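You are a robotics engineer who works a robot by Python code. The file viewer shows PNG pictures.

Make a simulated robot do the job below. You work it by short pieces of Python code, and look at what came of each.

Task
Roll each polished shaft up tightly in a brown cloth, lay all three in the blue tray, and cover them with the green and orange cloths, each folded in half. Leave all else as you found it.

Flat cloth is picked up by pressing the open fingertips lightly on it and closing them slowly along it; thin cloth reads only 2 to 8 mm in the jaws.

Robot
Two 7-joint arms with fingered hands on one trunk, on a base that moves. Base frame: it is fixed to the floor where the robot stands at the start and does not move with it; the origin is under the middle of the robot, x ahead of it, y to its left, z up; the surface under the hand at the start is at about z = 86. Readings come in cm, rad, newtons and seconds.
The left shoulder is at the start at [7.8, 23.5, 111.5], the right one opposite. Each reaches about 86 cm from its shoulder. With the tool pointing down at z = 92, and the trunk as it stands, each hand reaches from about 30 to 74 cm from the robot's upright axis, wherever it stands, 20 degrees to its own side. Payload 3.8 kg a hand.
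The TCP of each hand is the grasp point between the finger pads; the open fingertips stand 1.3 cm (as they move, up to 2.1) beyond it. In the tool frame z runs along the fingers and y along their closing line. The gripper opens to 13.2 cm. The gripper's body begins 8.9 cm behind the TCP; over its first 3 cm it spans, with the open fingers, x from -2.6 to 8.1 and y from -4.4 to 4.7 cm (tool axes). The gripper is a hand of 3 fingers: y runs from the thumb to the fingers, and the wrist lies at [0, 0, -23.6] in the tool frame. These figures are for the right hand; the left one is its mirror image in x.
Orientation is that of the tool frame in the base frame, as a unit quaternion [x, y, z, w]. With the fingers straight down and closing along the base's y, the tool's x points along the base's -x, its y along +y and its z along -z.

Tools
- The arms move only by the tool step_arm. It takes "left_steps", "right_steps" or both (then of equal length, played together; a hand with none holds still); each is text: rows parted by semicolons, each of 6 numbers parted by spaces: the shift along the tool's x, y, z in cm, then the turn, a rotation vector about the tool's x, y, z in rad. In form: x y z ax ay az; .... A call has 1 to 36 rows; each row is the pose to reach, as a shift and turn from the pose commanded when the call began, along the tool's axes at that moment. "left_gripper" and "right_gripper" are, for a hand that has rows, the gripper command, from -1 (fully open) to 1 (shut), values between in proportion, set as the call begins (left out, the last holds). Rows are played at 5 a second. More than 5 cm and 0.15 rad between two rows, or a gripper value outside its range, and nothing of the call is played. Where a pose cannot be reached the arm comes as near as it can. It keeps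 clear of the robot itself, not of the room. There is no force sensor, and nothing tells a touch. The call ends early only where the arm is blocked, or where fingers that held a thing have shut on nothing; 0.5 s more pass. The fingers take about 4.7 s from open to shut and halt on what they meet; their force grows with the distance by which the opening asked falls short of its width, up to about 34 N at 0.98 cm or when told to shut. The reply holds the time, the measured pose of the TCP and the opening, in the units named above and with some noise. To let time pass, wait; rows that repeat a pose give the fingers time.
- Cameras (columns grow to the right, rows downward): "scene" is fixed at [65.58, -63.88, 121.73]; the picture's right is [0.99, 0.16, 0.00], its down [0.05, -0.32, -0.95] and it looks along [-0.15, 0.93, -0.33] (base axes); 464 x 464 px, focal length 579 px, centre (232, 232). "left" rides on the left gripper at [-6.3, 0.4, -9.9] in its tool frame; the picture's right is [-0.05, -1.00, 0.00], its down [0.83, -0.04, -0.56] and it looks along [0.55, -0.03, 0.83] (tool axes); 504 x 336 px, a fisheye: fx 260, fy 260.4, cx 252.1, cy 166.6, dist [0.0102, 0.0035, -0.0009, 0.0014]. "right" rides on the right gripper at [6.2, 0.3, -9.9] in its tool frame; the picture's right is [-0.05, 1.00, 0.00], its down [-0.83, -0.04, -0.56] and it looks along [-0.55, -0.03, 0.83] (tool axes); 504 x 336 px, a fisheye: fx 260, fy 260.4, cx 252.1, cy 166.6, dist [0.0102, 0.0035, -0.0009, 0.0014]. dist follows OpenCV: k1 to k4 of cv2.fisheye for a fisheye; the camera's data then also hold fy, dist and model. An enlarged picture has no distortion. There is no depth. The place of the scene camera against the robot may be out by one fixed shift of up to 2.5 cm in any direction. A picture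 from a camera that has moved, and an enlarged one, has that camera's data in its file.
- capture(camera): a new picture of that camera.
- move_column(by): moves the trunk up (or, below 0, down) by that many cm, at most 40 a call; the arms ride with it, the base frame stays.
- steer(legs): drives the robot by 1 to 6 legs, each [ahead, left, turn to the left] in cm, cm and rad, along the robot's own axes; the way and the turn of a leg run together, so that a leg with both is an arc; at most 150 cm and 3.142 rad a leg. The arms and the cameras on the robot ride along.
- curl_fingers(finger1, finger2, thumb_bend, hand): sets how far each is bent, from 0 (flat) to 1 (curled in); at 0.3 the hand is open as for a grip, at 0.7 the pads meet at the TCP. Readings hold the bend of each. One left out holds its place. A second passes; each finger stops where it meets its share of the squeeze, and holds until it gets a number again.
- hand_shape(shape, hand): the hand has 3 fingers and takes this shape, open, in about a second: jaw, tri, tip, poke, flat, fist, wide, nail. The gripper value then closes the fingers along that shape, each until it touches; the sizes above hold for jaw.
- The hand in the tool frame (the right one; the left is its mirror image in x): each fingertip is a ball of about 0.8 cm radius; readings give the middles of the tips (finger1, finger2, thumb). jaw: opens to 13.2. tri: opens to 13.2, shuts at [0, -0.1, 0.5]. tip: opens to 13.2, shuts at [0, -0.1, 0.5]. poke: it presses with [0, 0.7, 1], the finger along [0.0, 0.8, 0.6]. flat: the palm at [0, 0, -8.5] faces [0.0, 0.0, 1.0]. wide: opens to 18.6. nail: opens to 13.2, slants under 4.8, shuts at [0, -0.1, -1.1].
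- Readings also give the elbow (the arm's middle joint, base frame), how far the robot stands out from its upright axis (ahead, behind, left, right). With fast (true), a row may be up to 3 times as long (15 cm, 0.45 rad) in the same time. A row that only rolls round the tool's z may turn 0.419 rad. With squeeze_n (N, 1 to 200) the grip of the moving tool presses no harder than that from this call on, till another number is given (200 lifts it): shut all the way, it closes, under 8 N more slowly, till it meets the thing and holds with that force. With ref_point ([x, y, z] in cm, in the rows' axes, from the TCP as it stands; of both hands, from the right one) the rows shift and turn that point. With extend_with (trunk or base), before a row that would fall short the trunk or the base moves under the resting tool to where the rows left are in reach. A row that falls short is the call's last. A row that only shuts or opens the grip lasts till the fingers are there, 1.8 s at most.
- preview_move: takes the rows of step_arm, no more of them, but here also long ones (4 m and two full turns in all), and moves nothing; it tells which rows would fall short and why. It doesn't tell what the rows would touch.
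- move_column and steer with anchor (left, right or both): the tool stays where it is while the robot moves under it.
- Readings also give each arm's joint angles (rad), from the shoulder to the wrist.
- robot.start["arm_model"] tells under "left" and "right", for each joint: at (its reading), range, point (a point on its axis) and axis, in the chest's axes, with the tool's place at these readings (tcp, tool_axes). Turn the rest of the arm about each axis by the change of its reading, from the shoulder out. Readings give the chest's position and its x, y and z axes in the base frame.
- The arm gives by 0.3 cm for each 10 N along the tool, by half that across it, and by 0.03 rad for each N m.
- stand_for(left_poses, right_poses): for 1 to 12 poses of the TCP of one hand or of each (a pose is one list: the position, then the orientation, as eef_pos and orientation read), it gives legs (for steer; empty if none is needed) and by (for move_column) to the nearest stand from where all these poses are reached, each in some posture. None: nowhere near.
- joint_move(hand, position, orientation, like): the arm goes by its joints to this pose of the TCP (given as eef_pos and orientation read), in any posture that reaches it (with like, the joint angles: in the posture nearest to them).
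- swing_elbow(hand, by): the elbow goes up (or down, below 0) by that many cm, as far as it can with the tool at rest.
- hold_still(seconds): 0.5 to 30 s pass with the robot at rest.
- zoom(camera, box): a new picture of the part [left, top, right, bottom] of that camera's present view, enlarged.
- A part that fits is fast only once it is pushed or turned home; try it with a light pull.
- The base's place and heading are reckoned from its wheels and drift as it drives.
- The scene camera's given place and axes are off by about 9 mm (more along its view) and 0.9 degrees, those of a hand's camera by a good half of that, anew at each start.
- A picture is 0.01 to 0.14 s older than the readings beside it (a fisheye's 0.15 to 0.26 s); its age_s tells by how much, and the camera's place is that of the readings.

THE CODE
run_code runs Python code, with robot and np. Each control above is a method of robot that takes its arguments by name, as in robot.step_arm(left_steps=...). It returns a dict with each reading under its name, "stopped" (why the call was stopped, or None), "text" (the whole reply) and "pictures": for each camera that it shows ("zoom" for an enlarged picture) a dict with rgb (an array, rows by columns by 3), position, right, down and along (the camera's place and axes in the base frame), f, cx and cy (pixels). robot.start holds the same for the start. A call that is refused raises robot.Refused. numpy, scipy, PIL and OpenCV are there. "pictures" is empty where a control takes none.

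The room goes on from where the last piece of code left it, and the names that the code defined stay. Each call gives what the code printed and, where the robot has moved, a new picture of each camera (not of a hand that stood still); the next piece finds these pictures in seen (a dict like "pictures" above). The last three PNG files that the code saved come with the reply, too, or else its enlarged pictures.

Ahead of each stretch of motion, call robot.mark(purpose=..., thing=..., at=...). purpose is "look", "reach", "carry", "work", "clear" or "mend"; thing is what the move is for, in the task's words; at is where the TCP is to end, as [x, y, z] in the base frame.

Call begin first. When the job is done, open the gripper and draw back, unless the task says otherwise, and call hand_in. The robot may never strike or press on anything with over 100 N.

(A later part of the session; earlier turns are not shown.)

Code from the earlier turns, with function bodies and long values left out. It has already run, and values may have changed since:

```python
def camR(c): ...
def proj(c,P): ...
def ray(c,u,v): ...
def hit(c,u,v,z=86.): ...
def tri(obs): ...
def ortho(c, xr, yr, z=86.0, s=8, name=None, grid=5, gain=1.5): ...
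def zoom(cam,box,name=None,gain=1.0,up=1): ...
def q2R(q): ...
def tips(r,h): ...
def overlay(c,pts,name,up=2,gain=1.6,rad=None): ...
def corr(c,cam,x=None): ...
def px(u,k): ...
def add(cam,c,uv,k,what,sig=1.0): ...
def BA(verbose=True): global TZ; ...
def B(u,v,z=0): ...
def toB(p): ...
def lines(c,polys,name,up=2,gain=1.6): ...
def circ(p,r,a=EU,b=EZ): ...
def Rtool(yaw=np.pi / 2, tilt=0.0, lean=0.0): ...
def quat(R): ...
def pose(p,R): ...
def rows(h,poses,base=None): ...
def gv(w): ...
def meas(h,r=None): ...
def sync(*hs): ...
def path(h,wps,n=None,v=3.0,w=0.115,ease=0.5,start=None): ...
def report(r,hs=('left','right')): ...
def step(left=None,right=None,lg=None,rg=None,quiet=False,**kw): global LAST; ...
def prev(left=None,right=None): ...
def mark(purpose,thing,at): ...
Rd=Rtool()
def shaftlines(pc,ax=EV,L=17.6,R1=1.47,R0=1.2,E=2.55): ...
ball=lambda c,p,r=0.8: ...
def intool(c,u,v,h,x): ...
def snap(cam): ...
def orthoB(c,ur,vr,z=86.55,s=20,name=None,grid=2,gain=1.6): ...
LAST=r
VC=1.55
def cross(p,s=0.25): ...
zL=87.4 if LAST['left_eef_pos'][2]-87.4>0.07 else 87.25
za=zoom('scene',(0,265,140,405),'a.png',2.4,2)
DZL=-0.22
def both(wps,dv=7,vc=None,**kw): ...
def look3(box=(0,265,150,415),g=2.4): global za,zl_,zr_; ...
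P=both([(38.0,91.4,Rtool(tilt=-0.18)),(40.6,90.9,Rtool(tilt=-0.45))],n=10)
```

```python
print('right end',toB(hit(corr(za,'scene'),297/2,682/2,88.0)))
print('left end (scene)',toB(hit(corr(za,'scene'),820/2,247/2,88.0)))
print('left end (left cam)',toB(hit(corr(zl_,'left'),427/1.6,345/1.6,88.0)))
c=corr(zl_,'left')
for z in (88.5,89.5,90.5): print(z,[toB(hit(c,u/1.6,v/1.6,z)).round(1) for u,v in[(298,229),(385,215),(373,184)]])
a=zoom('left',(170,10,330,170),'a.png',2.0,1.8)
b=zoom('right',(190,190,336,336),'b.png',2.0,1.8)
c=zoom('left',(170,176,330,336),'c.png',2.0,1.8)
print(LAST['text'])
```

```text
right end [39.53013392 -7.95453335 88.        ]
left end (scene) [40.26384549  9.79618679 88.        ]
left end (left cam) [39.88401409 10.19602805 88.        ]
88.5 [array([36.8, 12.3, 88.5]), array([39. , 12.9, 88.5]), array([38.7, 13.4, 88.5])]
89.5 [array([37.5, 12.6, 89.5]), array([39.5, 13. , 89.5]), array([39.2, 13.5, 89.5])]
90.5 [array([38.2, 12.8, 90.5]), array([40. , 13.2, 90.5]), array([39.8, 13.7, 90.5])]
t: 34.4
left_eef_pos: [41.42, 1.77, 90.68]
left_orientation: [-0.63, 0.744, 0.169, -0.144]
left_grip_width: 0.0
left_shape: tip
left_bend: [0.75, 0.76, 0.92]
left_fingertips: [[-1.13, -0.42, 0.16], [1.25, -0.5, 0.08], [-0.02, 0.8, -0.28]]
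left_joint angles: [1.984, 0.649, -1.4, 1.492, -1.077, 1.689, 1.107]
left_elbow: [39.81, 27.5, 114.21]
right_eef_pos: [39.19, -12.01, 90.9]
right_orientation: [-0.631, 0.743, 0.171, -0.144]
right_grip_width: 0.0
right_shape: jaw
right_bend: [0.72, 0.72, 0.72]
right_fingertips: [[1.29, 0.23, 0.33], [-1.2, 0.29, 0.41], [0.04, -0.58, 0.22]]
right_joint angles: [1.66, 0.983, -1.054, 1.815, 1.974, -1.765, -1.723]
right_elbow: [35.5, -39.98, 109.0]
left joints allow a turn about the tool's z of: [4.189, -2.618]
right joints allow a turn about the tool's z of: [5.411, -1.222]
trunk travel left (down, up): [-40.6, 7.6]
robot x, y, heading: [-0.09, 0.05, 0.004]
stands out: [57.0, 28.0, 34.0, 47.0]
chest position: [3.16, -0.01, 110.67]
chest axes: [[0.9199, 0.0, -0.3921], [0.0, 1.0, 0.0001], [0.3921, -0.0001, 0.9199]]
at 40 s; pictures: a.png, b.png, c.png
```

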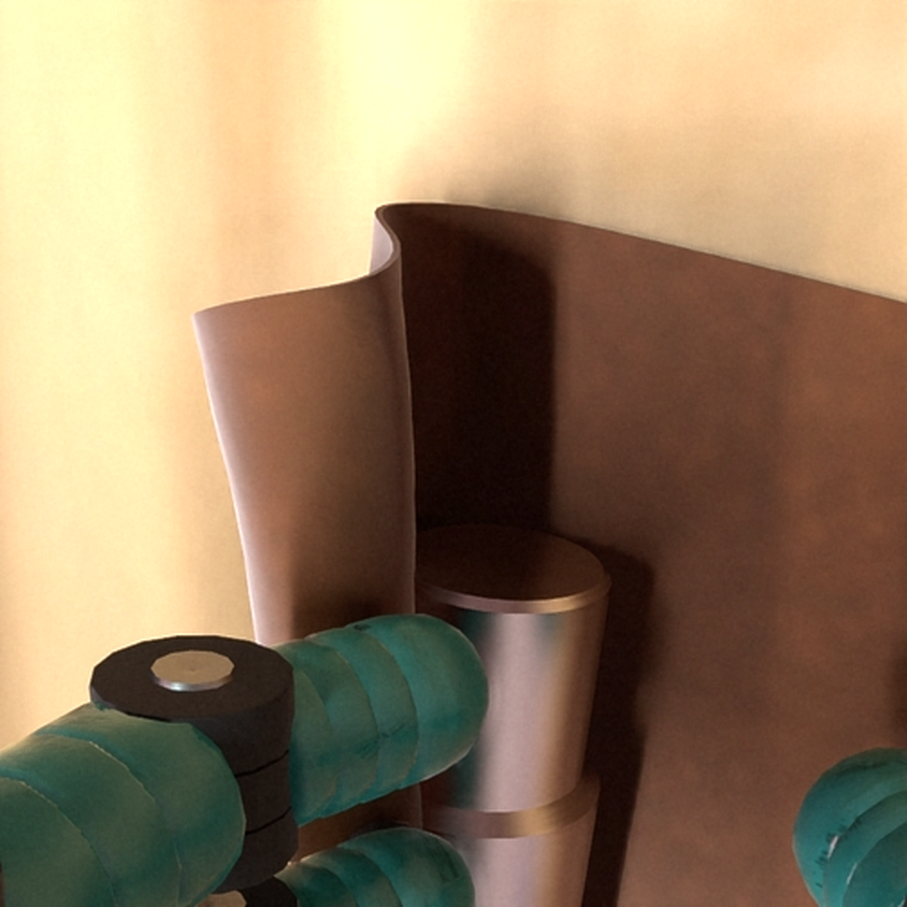

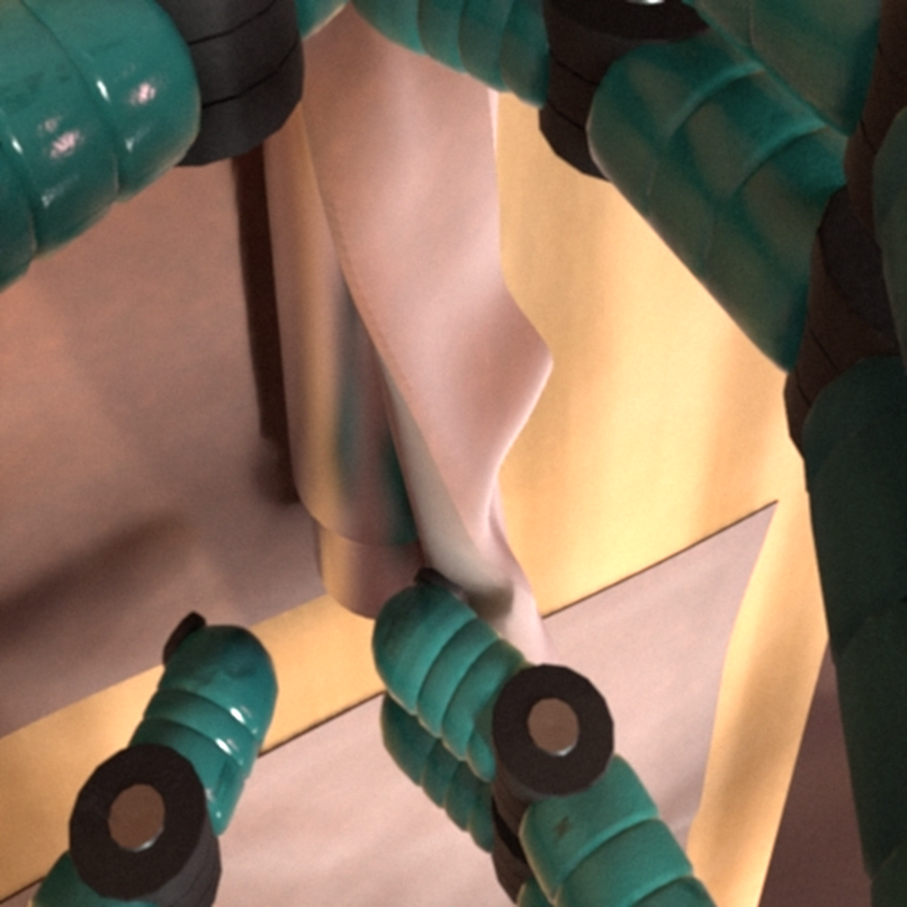

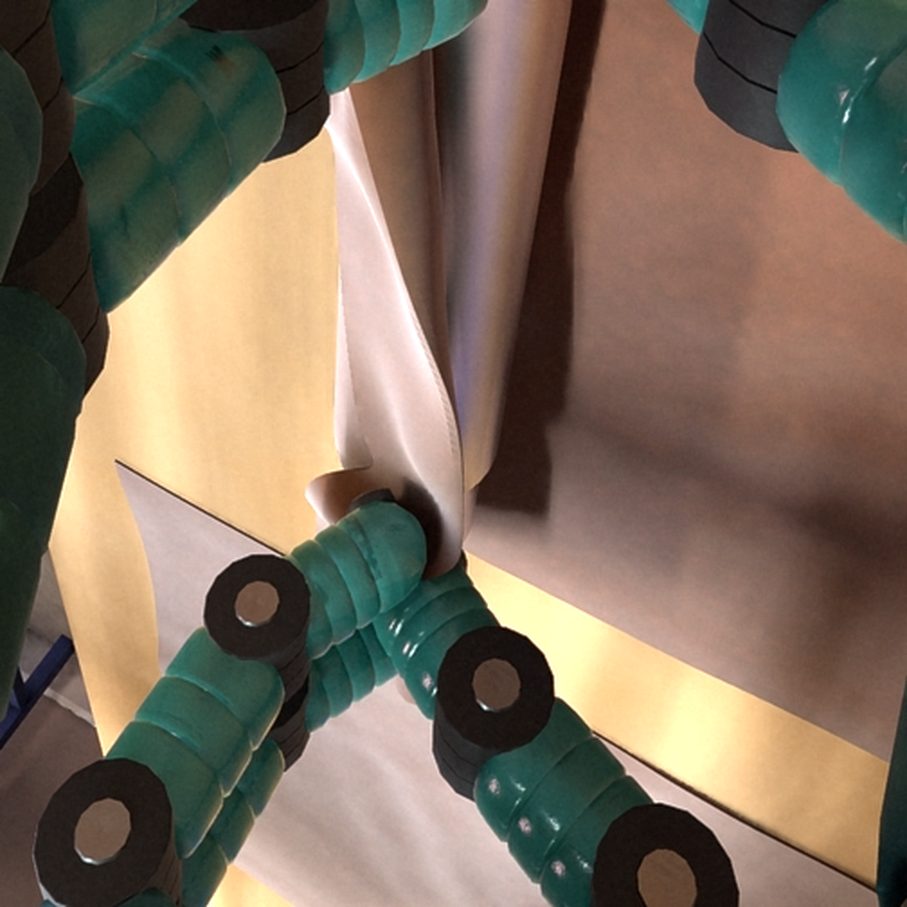

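```python
r=robot.hold_still(seconds=0.5); LAST=r; print(r['text'])
look3((0,275,150,425))
```

```text
t: 40.8
left_eef_pos: [41.41, 1.8, 90.7]
left_orientation: [-0.63, 0.744, 0.169, -0.144]
left_grip_width: 0.0
left_shape: tip
left_bend: [0.73, 0.73, 0.67]
left_fingertips: [[-1.15, 0.01, 0.6], [1.14, -0.01, 0.45], [0.12, -1.37, 0.38]]
left_joint angles: [1.984, 0.651, -1.4, 1.494, -1.077, 1.689, 1.108]
left_elbow: [39.81, 27.61, 114.2]
right_eef_pos: [39.2, -11.99, 90.91]
right_orientation: [-0.631, 0.743, 0.171, -0.144]
right_grip_width: 0.0
right_shape: jaw
right_bend: [0.72, 0.72, 0.72]
right_fingertips: [[1.29, 0.23, 0.33], [-1.2, 0.29, 0.41], [0.04, -0.58, 0.22]]
right_joint angles: [1.66, 0.983, -1.054, 1.817, 1.974, -1.765, -1.723]
right_elbow: [35.6, -40.01, 109.09]
trunk travel left (down, up): [-40.6, 7.6]
robot x, y, heading: [-0.09, 0.05, 0.004]
stands out: [57.0, 28.0, 34.0, 47.0]
chest position: [3.16, -0.0, 110.66]
chest axes: [[0.9199, 0.0, -0.3921], [0.0, 1.0, 0.0], [0.3921, 0.0, 0.9199]]
at 41 s; pictures: scene, a.png, b.png, c.png
```

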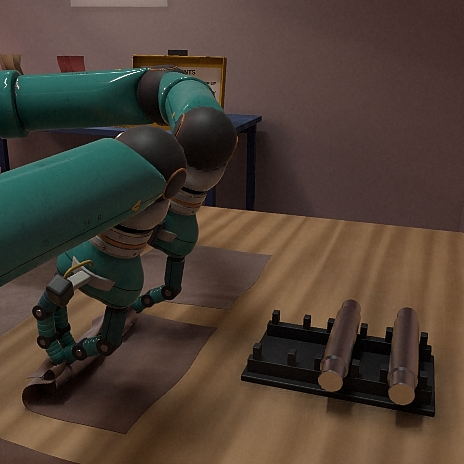

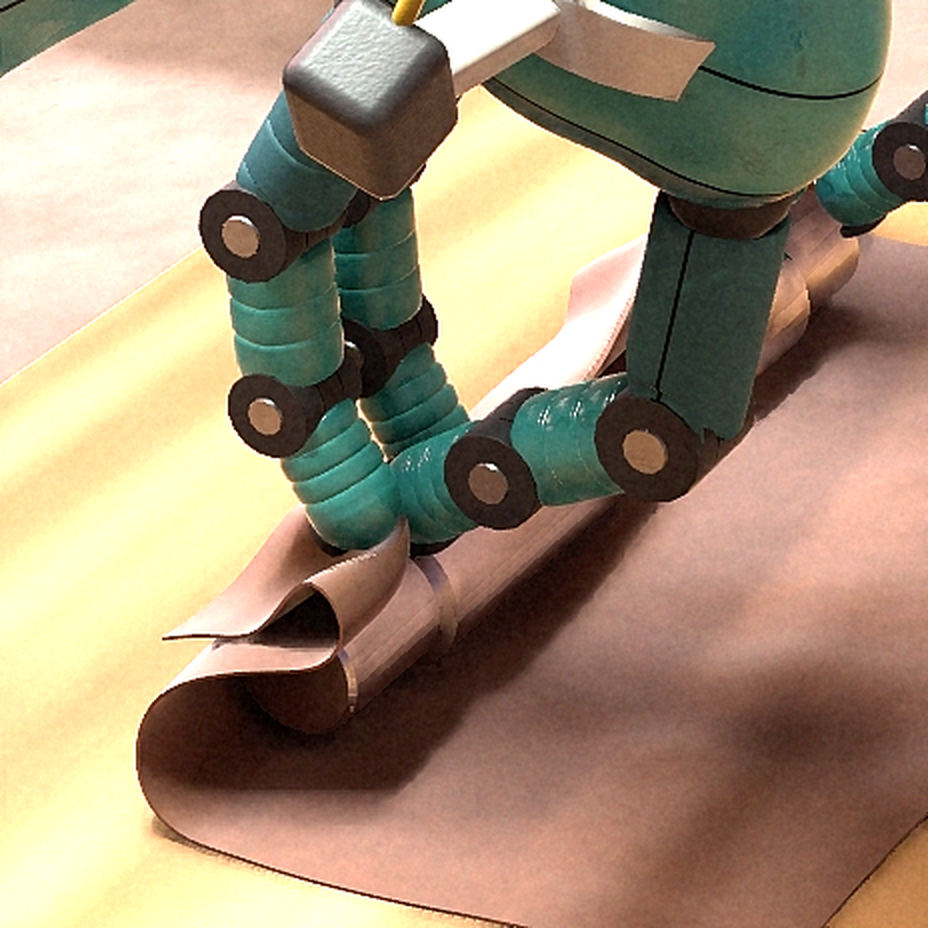

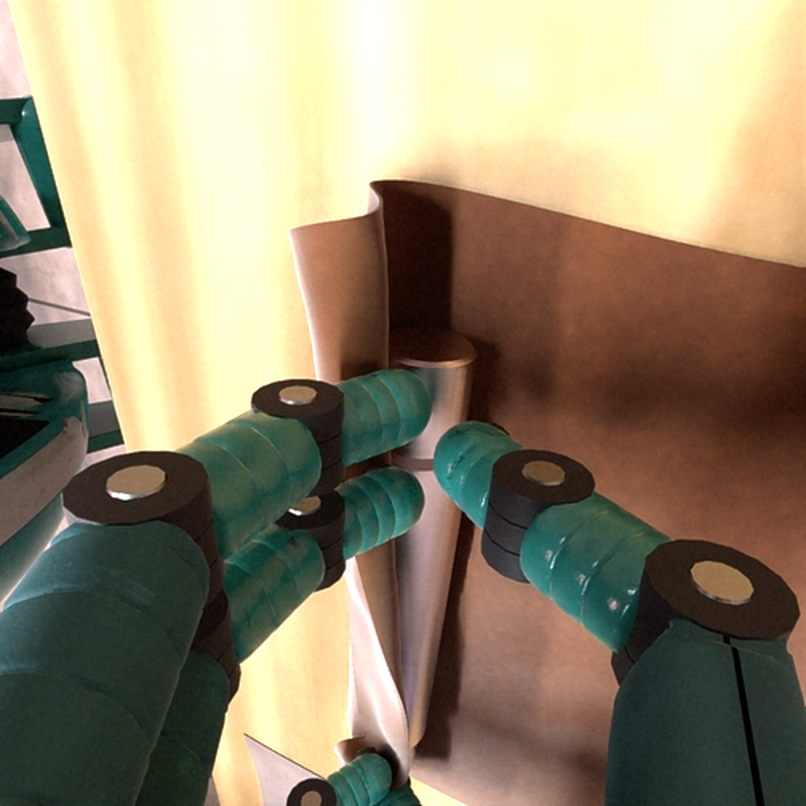

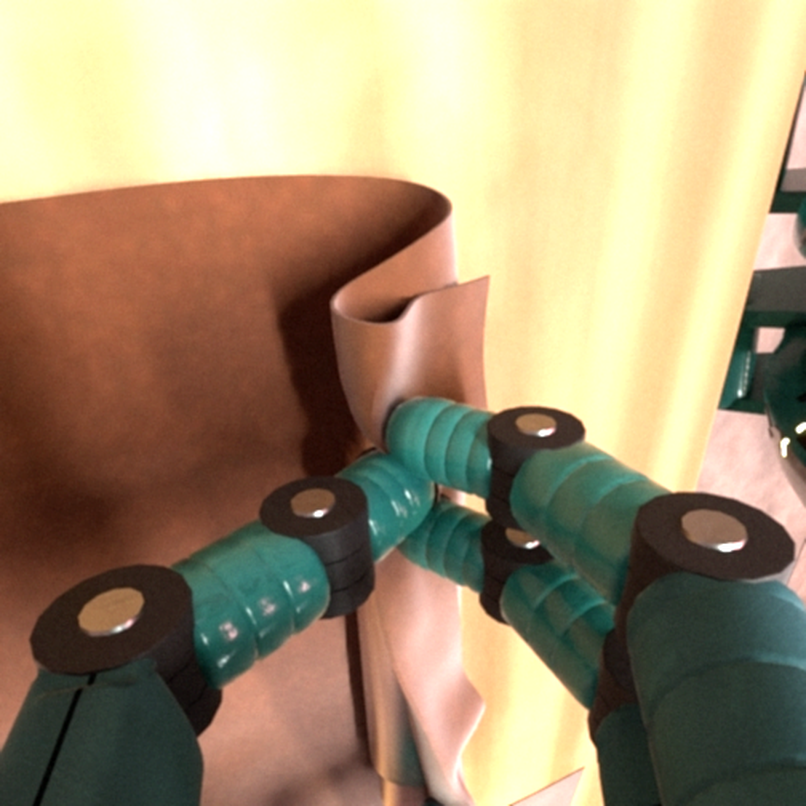

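```python
def Fpose(u,v,z,tilt,off=(0,7.38,0.54),lean=0.,yaw=np.pi/2):
    R=Rtool(yaw,tilt,lean); return (B(u,v,z)-R@np.array(off),R)
VL=6.0
mark('mend','brown cloth',Fpose(39.6,VL,90.3,0)[0])
p1=path('left',[(B(40.6,8.5,93.2),Rtool(tilt=-0.35)),(B(40.3,8.2,95.5),Rtool(tilt=0.05)),Fpose(34.3,VL+1,93,0.45),Fpose(34.3,VL,89.5,0.68),Fpose(34.8,VL,87.8,0.7)],n=26)
prev(left=p1)
step(left=p1,lg=-1)
LAST=robot.hand_shape(shape='jaw',hand='left')
look3((0,275,150,425))
```

```text
every row is in reach
t=46.4 left: B[40.07  5.95 93.02] err[-0.03 -0.05  0.05] rot[ 0.001  0.008 -0.002] w=13.07 tips=[[-1.15, 7.39, 0.63], [1.24, 7.41, 0.57], [-0.07, -7.51, 0.38]]
at 47 s; pictures: scene, left, a.png, b.png, c.png
```

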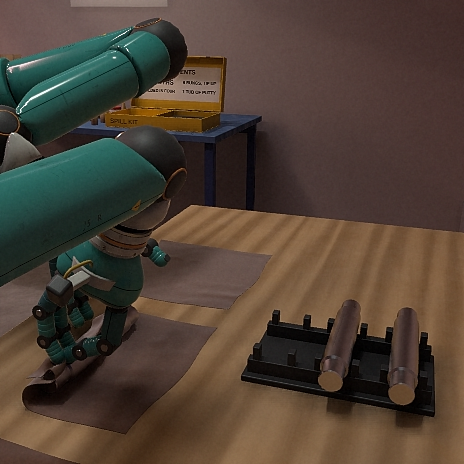

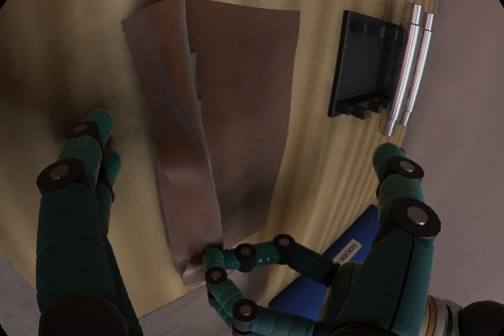

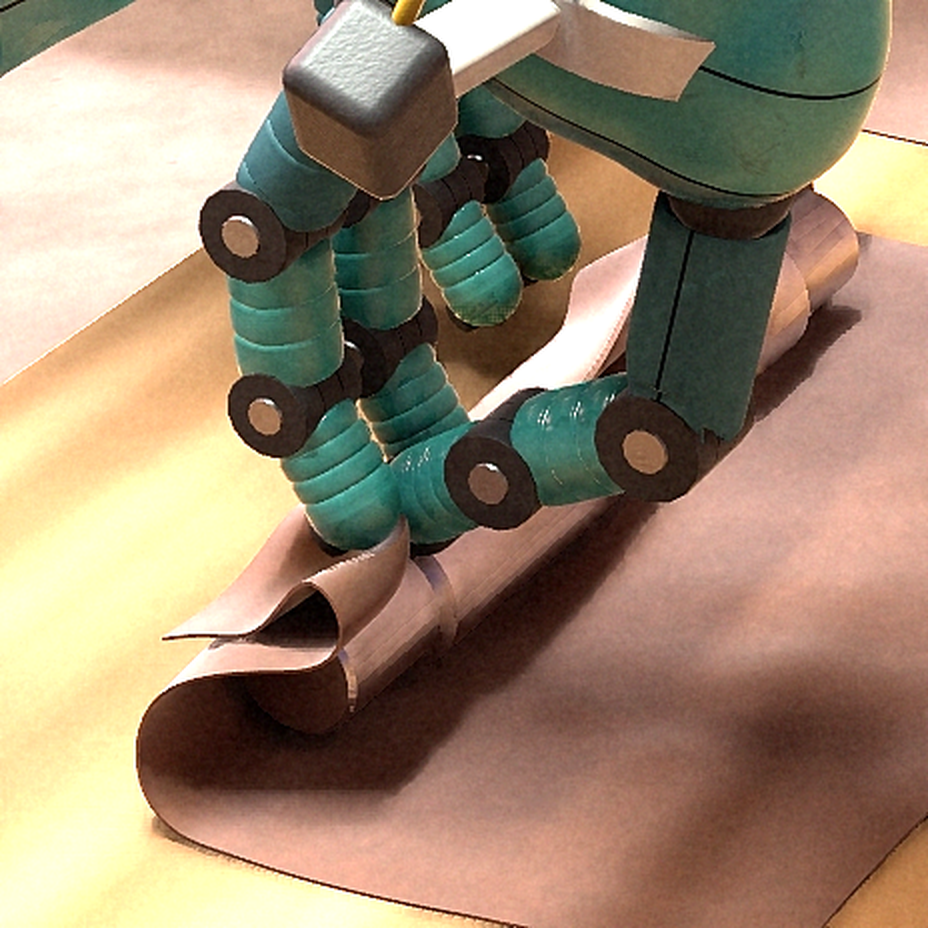

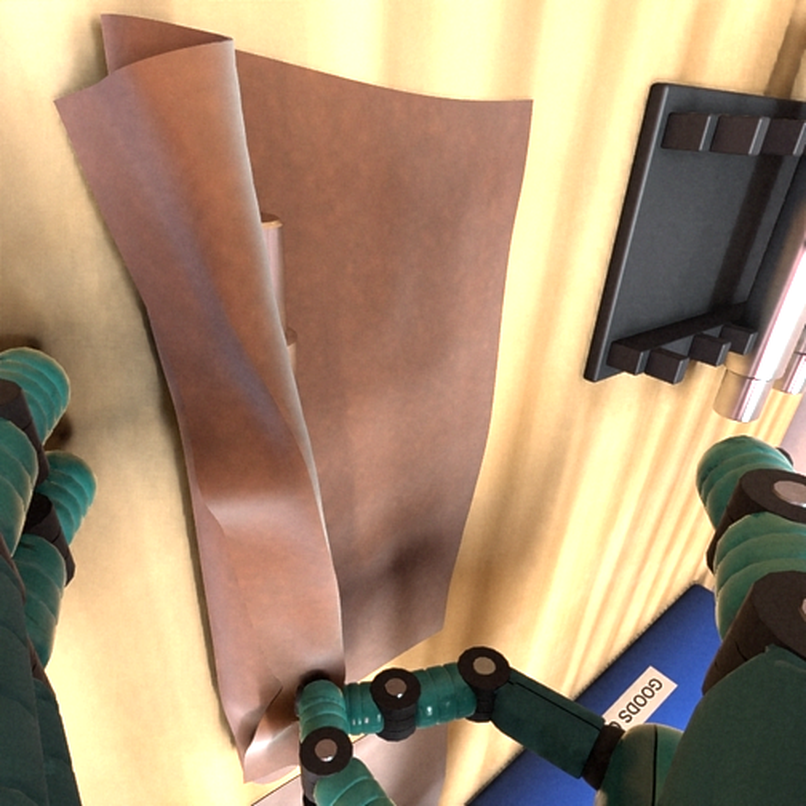

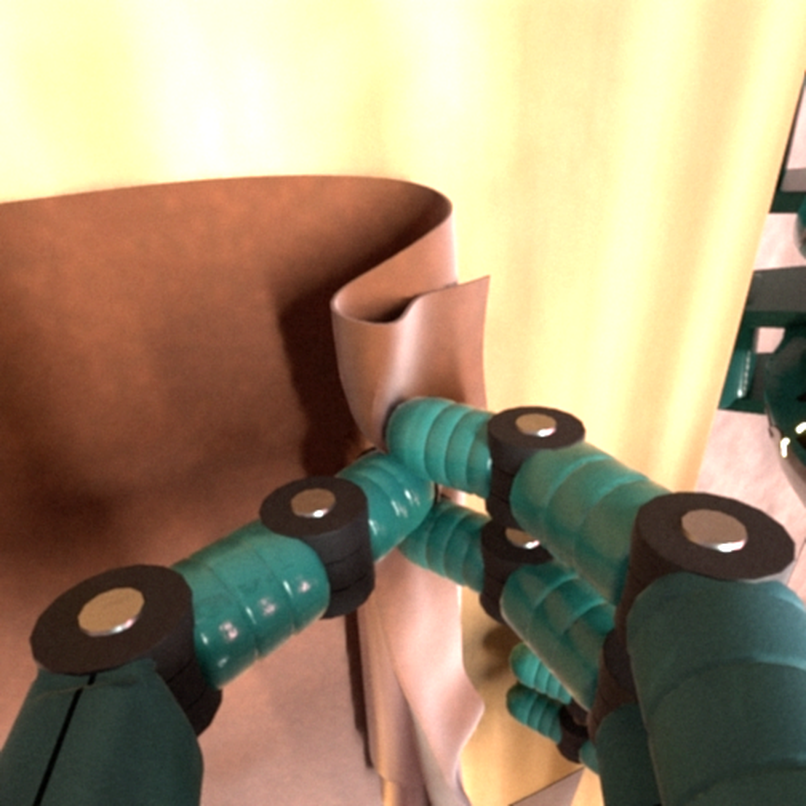

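```python
cl,cr,cs=corr(zl_,'left'),corr(zr_,'right'),corr(za,'scene')
p,e=tri([(cl,215/1.6,520/1.6),(cr,485/1.6,708/1.6),(cs,572/2,285/2)]); print(toB(p),e)
for z in (87.5,88,88.5,89,89.5,90):
    print(z,[toB(hit(cl,u/1.6,v/1.6,z)).round(1)[:2] for u,v in[(55,100),(148,310),(172,400),(190,460),(215,520)]])
zz=zoom('right',(250,230,356,336),'a.png',2.2,1.8)
zoom('scene',(70,295,130,355),'b.png',1.8,2);
```

```text
[37.66055026  3.94888043 89.695171  ] [np.float64(0.44764208388145177), np.float64(0.3641557156498031), np.float64(0.24127776282460592)]
87.5 [array([36.5, 11.9]), array([37.3,  8.1]), array([37.5,  5.9]), array([37.6,  4.2]), array([38. ,  2.1])]
88 [array([36.4, 11.9]), array([37.2,  8.3]), array([37.3,  6.2]), array([37.5,  4.5]), array([37.8,  2.4])]
88.5 [array([36.3, 11.9]), array([37.1,  8.4]), array([37.2,  6.4]), array([37.3,  4.8]), array([37.7,  2.8])]
89 [array([36.2, 11.9]), array([36.9,  8.6]), array([37. ,  6.7]), array([37.2,  5.1]), array([37.5,  3.2])]
89.5 [array([36.1, 12. ]), array([36.8,  8.8]), array([36.9,  6.9]), array([37. ,  5.4]), array([37.3,  3.6])]
90 [array([35.9, 12. ]), array([36.6,  8.9]), array([36.7,  7.1]), array([36.9,  5.7]), array([37.2,  4. ])]
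at 47 s; pictures: a.png, b.png
```

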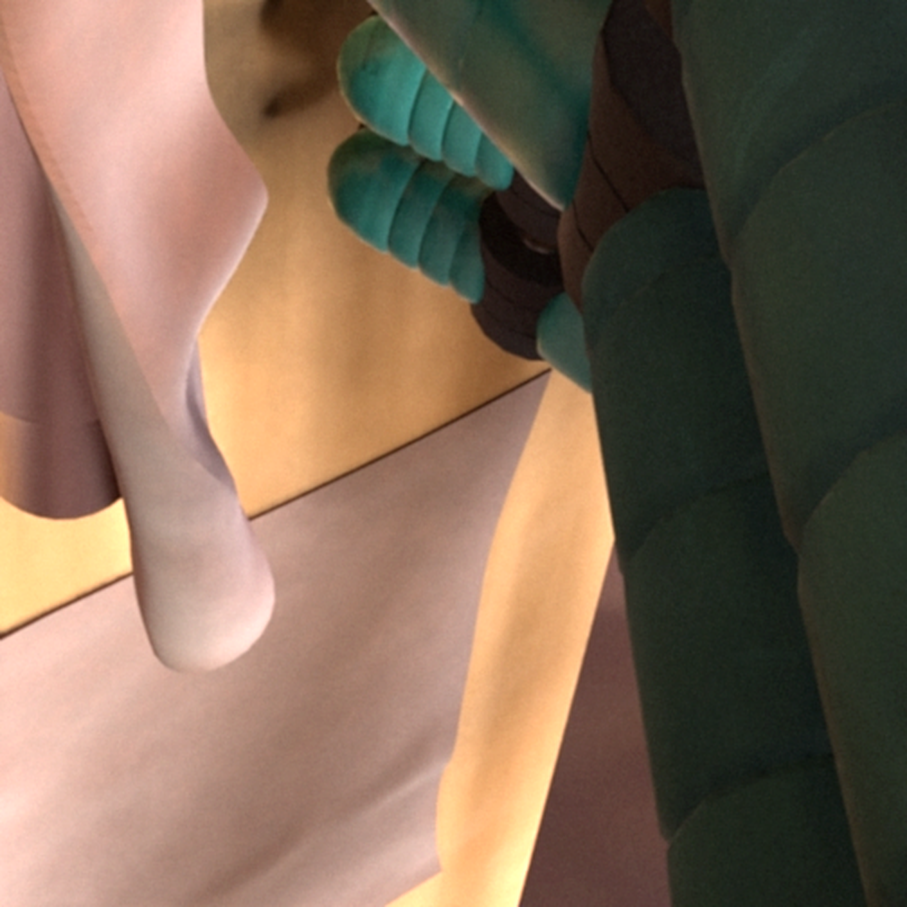

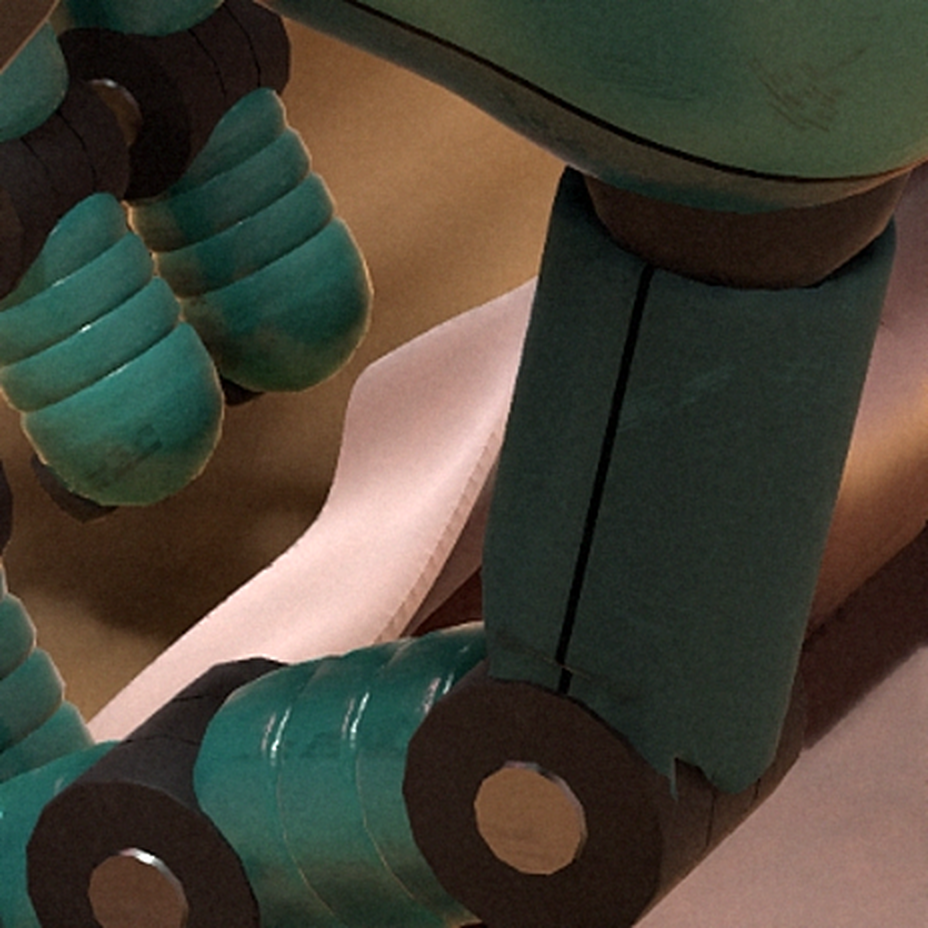

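```python
us,zs=39.6,87.7
def arc(th,rad,tilt,v,us,zs,**k): return Fpose(us+rad*np.sin(np.radians(th)),v,zs+rad*np.cos(np.radians(th)),tilt,**k)
VL=5.6
wp=[Fpose(36.0,VL,87.55,0.7),arc(-88,2.62,0.7,VL,us,zs),arc(-65,2.6,0.6,VL,us,zs),arc(-42,2.6,0.42,VL,us,zs),arc(-20,2.58,0.2,VL,us,zs),arc(0,2.55,0.0,VL,us,zs)]
p1=path('left',wp,n=22)
prev(left=p1)
step(left=p1)
look3((0,275,150,425))
```

```text
every row is in reach
t=52.2 left: B[46.93  5.54 90.85] err[-0.05 -0.06  0.06] rot[-0.001  0.002  0.003] w=13.07 tips=[[-1.15, 7.39, 0.63], [1.24, 7.41, 0.57], [-0.07, -7.51, 0.38]]
at 52 s; pictures: scene, left, a.png, b.png, c.png
```

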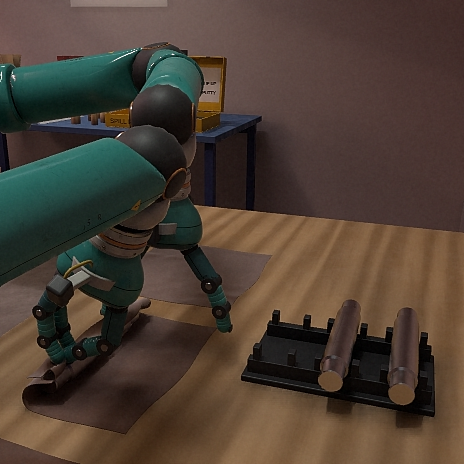

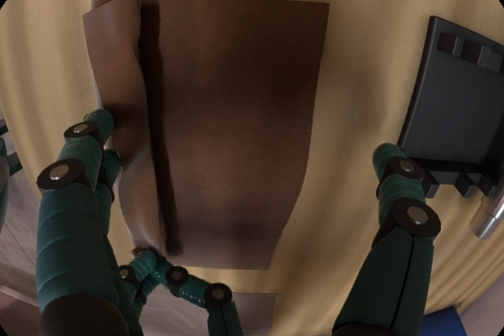

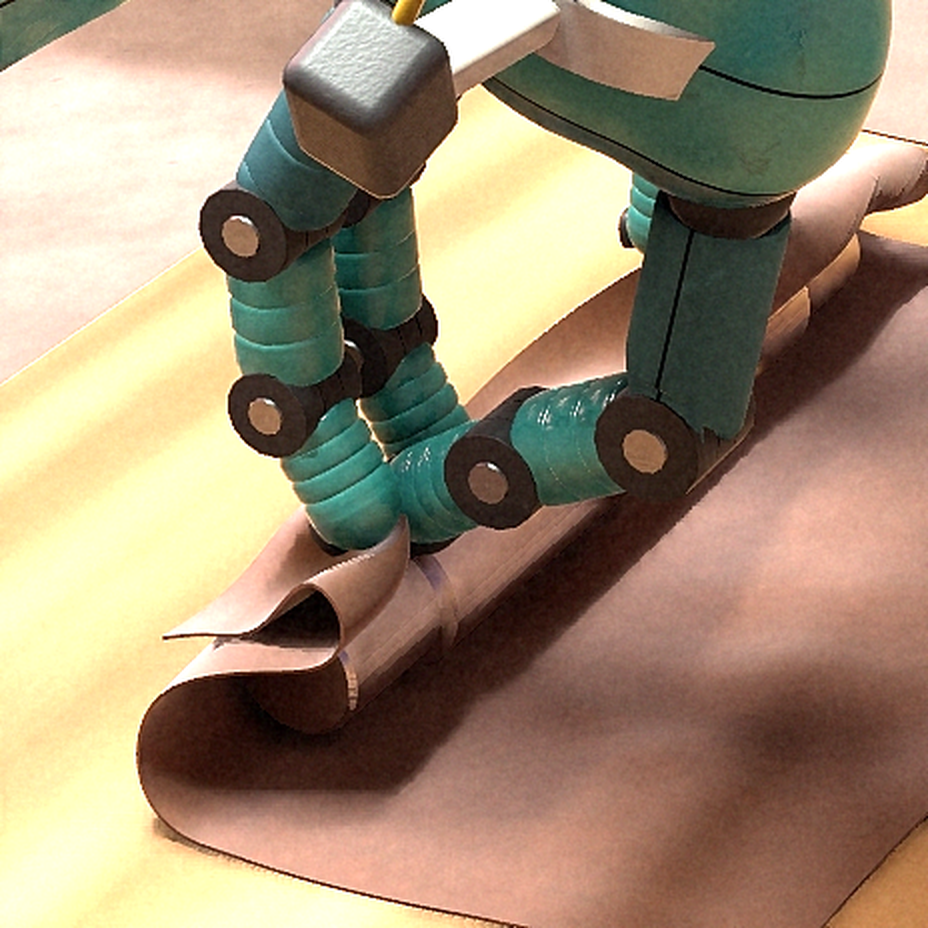

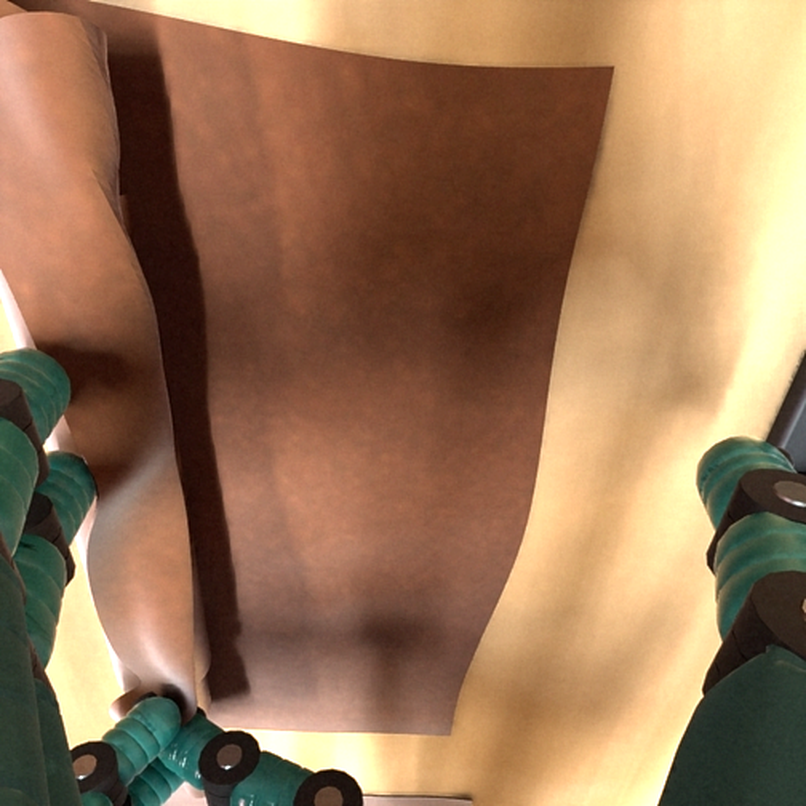

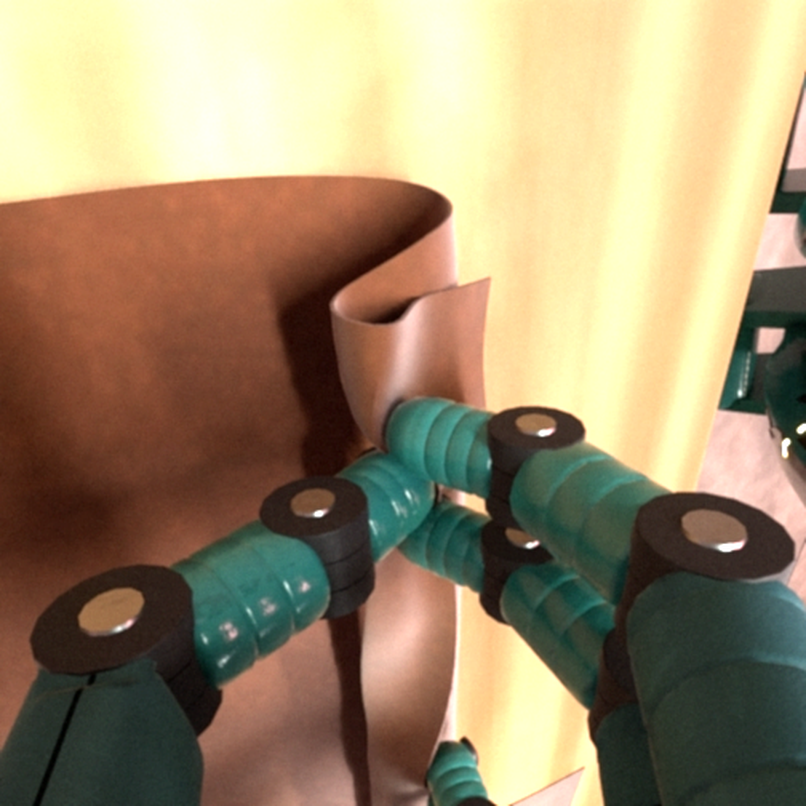

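```python
a=zoom('left',(20,0,260,240),'a.png',2.0,1.8)
b=zoom('scene',(105,270,165,330),'b.png',2.0,2)
c=zoom('right',(200,216,320,336),'c.png',2.0,1.8)
```

```text
at 52 s; pictures: a.png, b.png, c.png
```

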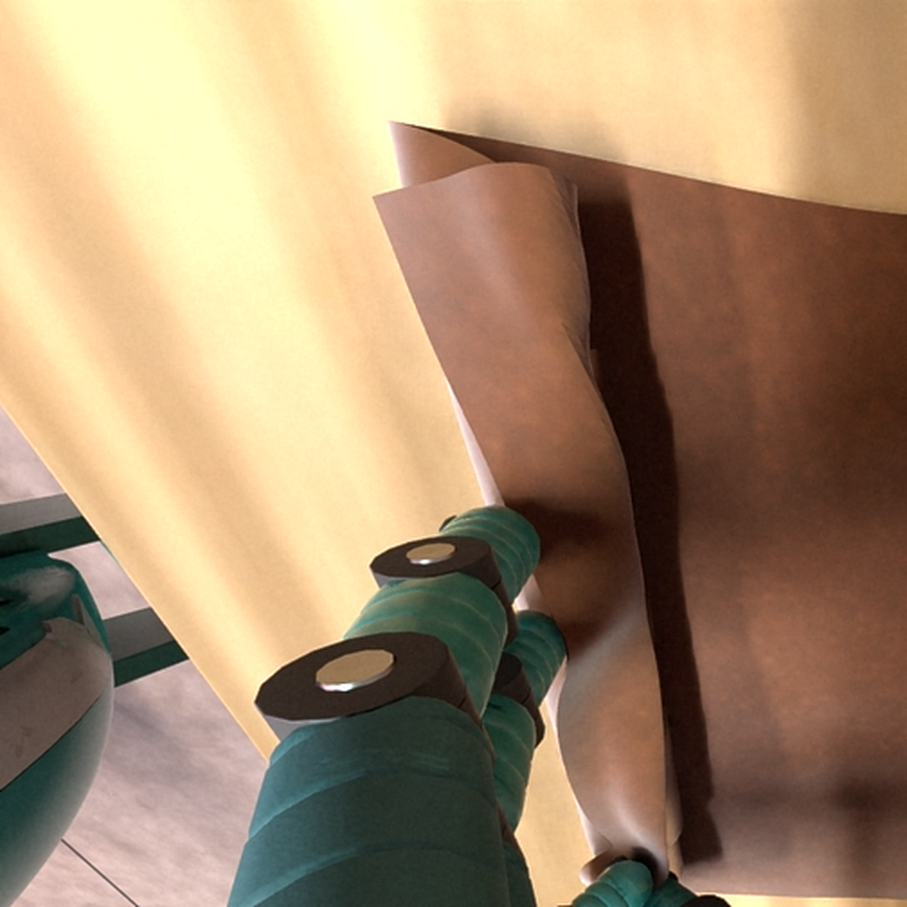

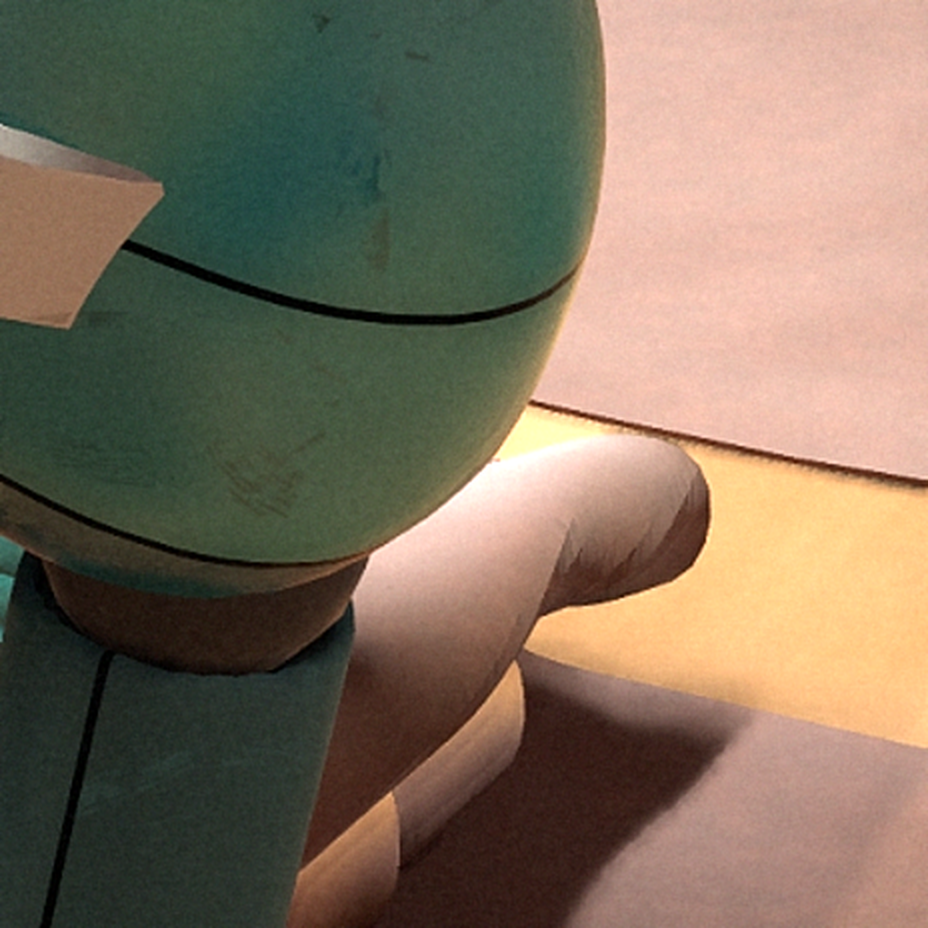

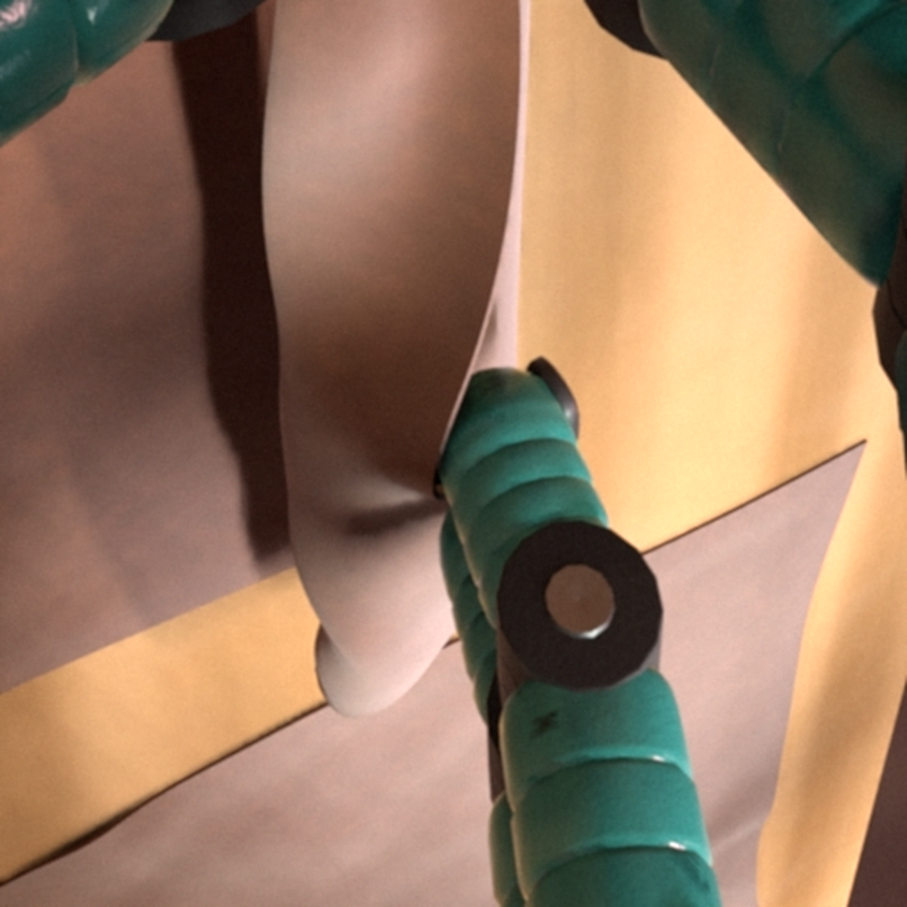

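```python
step(left=[arc(0,2.42,0,VL,us,zs),arc(0,2.3,0,VL,us,zs),arc(0,2.3,0,VL,us,zs)])
p1=path('right',[(B(40.6,-5.45,91.3),Rtool(tilt=-0.42)),(B(40.6,-5.45,93.5),Rtool(tilt=-0.3)),(B(41,-5.45,95.5),Rtool(tilt=0.0))],n=14,ease=0.8)
step(right=p1,rg=-1)
look3((0,275,150,425))
zoom('left',(20,0,260,240),'b.png',2.0,1.8);
```

```text
t=52.9 left: B[46.93  5.56 90.59] err[-0.05 -0.04  0.05] rot[-0.001  0.002  0.003] w=13.07 tips=[[-1.15, 7.39, 0.63], [1.24, 7.41, 0.57], [-0.07, -7.51, 0.38]]
t=56.0 right: B[41.01 -5.47 95.52] err[ 0.01 -0.02  0.02] rot[ 0.     0.003 -0.002] w=13.16 tips=[[1.21, 7.43, 0.5], [-1.18, 7.4, 0.41], [0.07, -7.58, 0.38]]
at 56 s; pictures: scene, right, a.png, c.png, b.png
```

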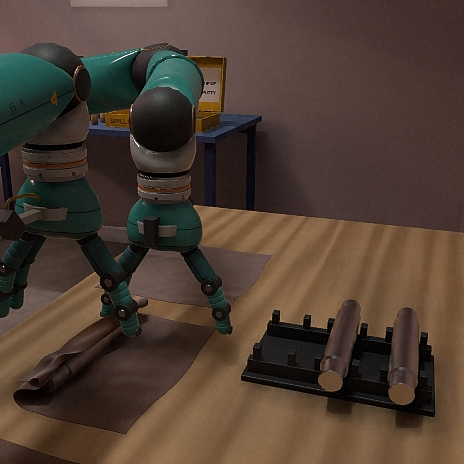

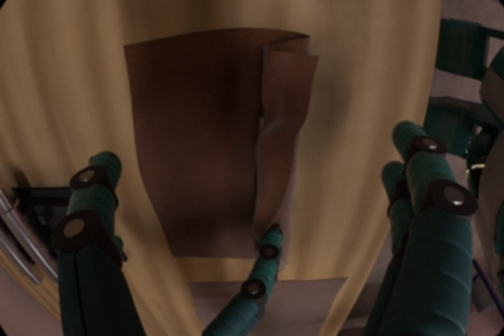

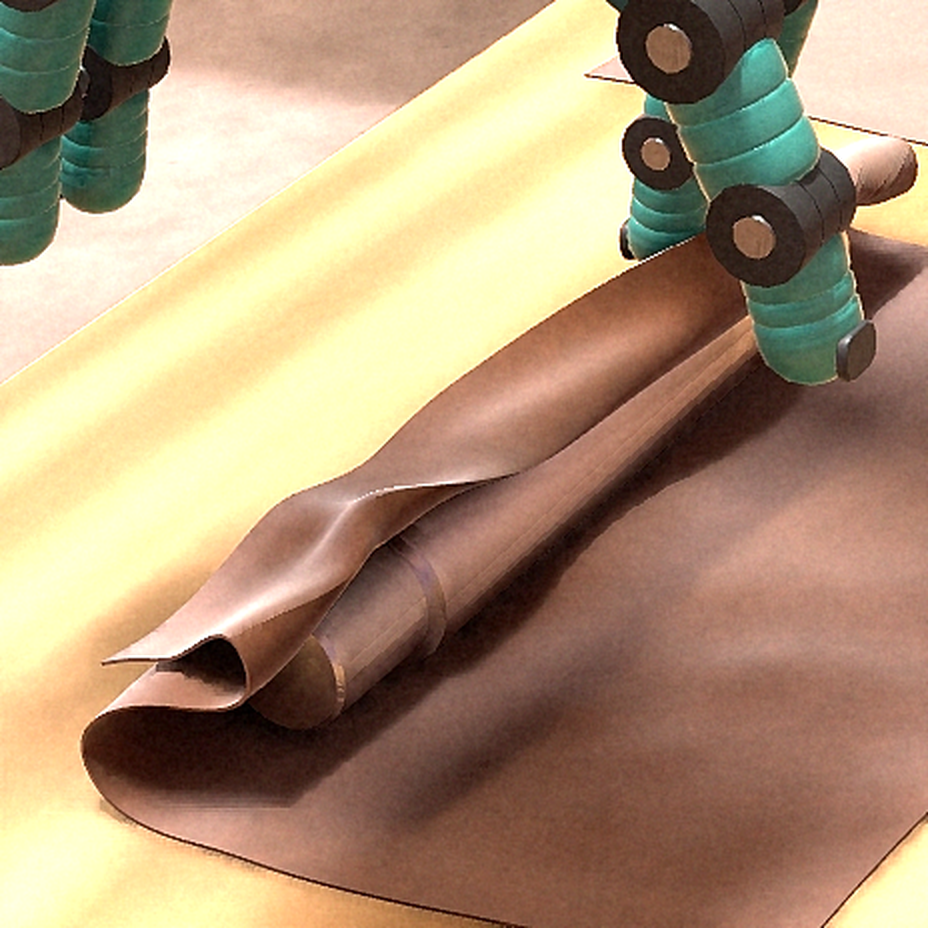

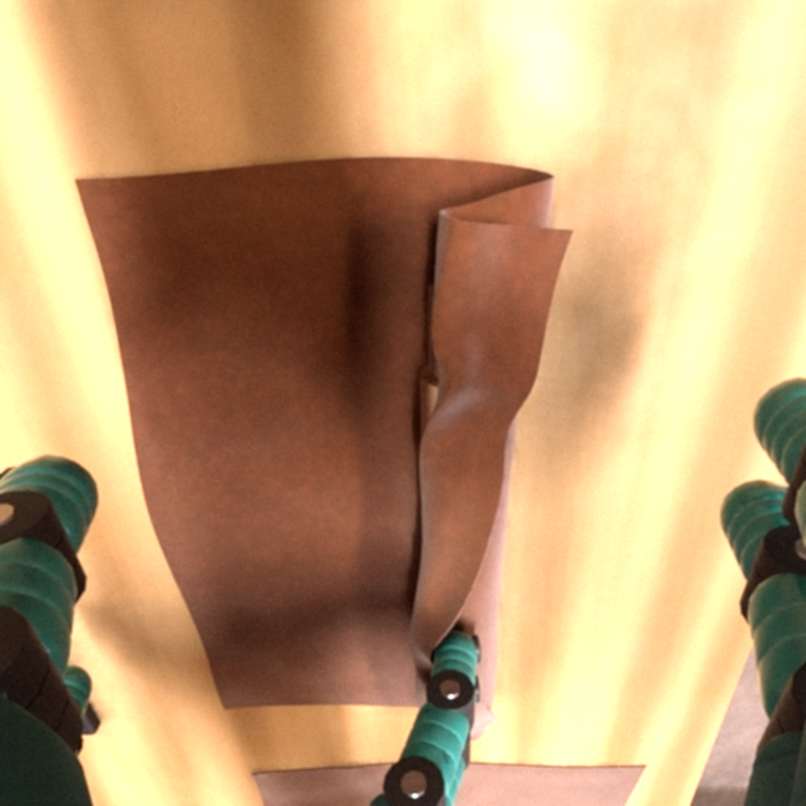

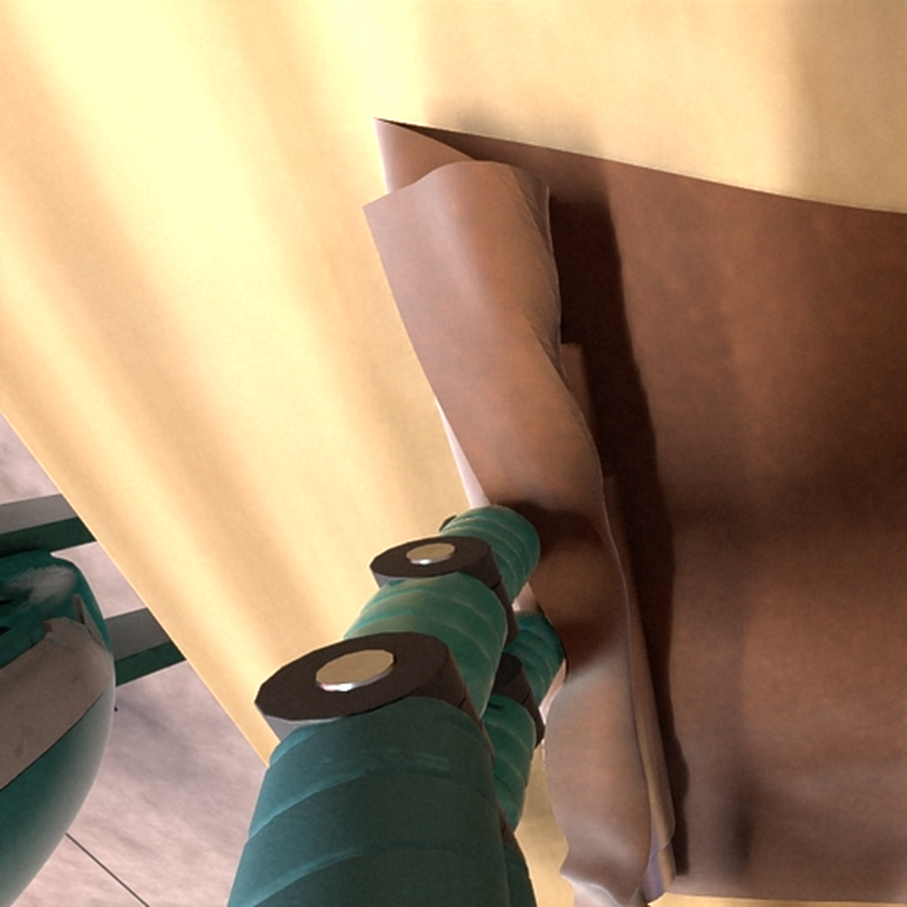

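```python
cr=corr(zr_,'right')
print('front of shaft',toB(hit(cr,420/1.6,385/1.6,88.2)),toB(hit(cr,413/1.6,600/1.6,88.2)),'hem',toB(hit(cr,572/1.6,231/1.6,89.3)),toB(hit(cr,530/1.6,395/1.6,89.6)))
VR=-4.3; usR,zsR=39.55,87.95
wp=[Fpose(33.8,VR-0.5,92,0.35),Fpose(34.2,VR,88.6,0.66),Fpose(35.6,VR,87.8,0.7),arc(-88,2.6,0.7,VR,usR,zsR),arc(-65,2.55,0.66,VR,usR,zsR),arc(-42,2.5,0.6,VR,usR,zsR),arc(-20,2.5,0.52,VR,usR,zsR),arc(0,2.5,0.45,VR,usR,zsR)]
p1=path('right',wp,n=30,v=1.2)
t=prev(right=p1)
if 'every row' in t: step(right=p1); look3((0,275,150,425)); zoom('right',(244,0,484,240),'c.png',2.0,1.8)
```

```text
front of shaft [40.74025274 -4.73805727 88.2       ] [41.36326803  4.34648143 88.2       ] hem [36.77533692 -9.1267328  89.3       ] [37.58424067 -4.87818092 89.6       ]
right hand would fall short: row 13, 14, 15, 16, 17, 18, 19, 20, 21 (row 13: joint 4, 6 at its end (1 is at the shoulder); short by 0.4 cm and 0.052 rad; another posture of the arm reaches the last pose; with extend_with the robot looks for a place from which the rows are in reach)
at 56 s; pictures: scene
```

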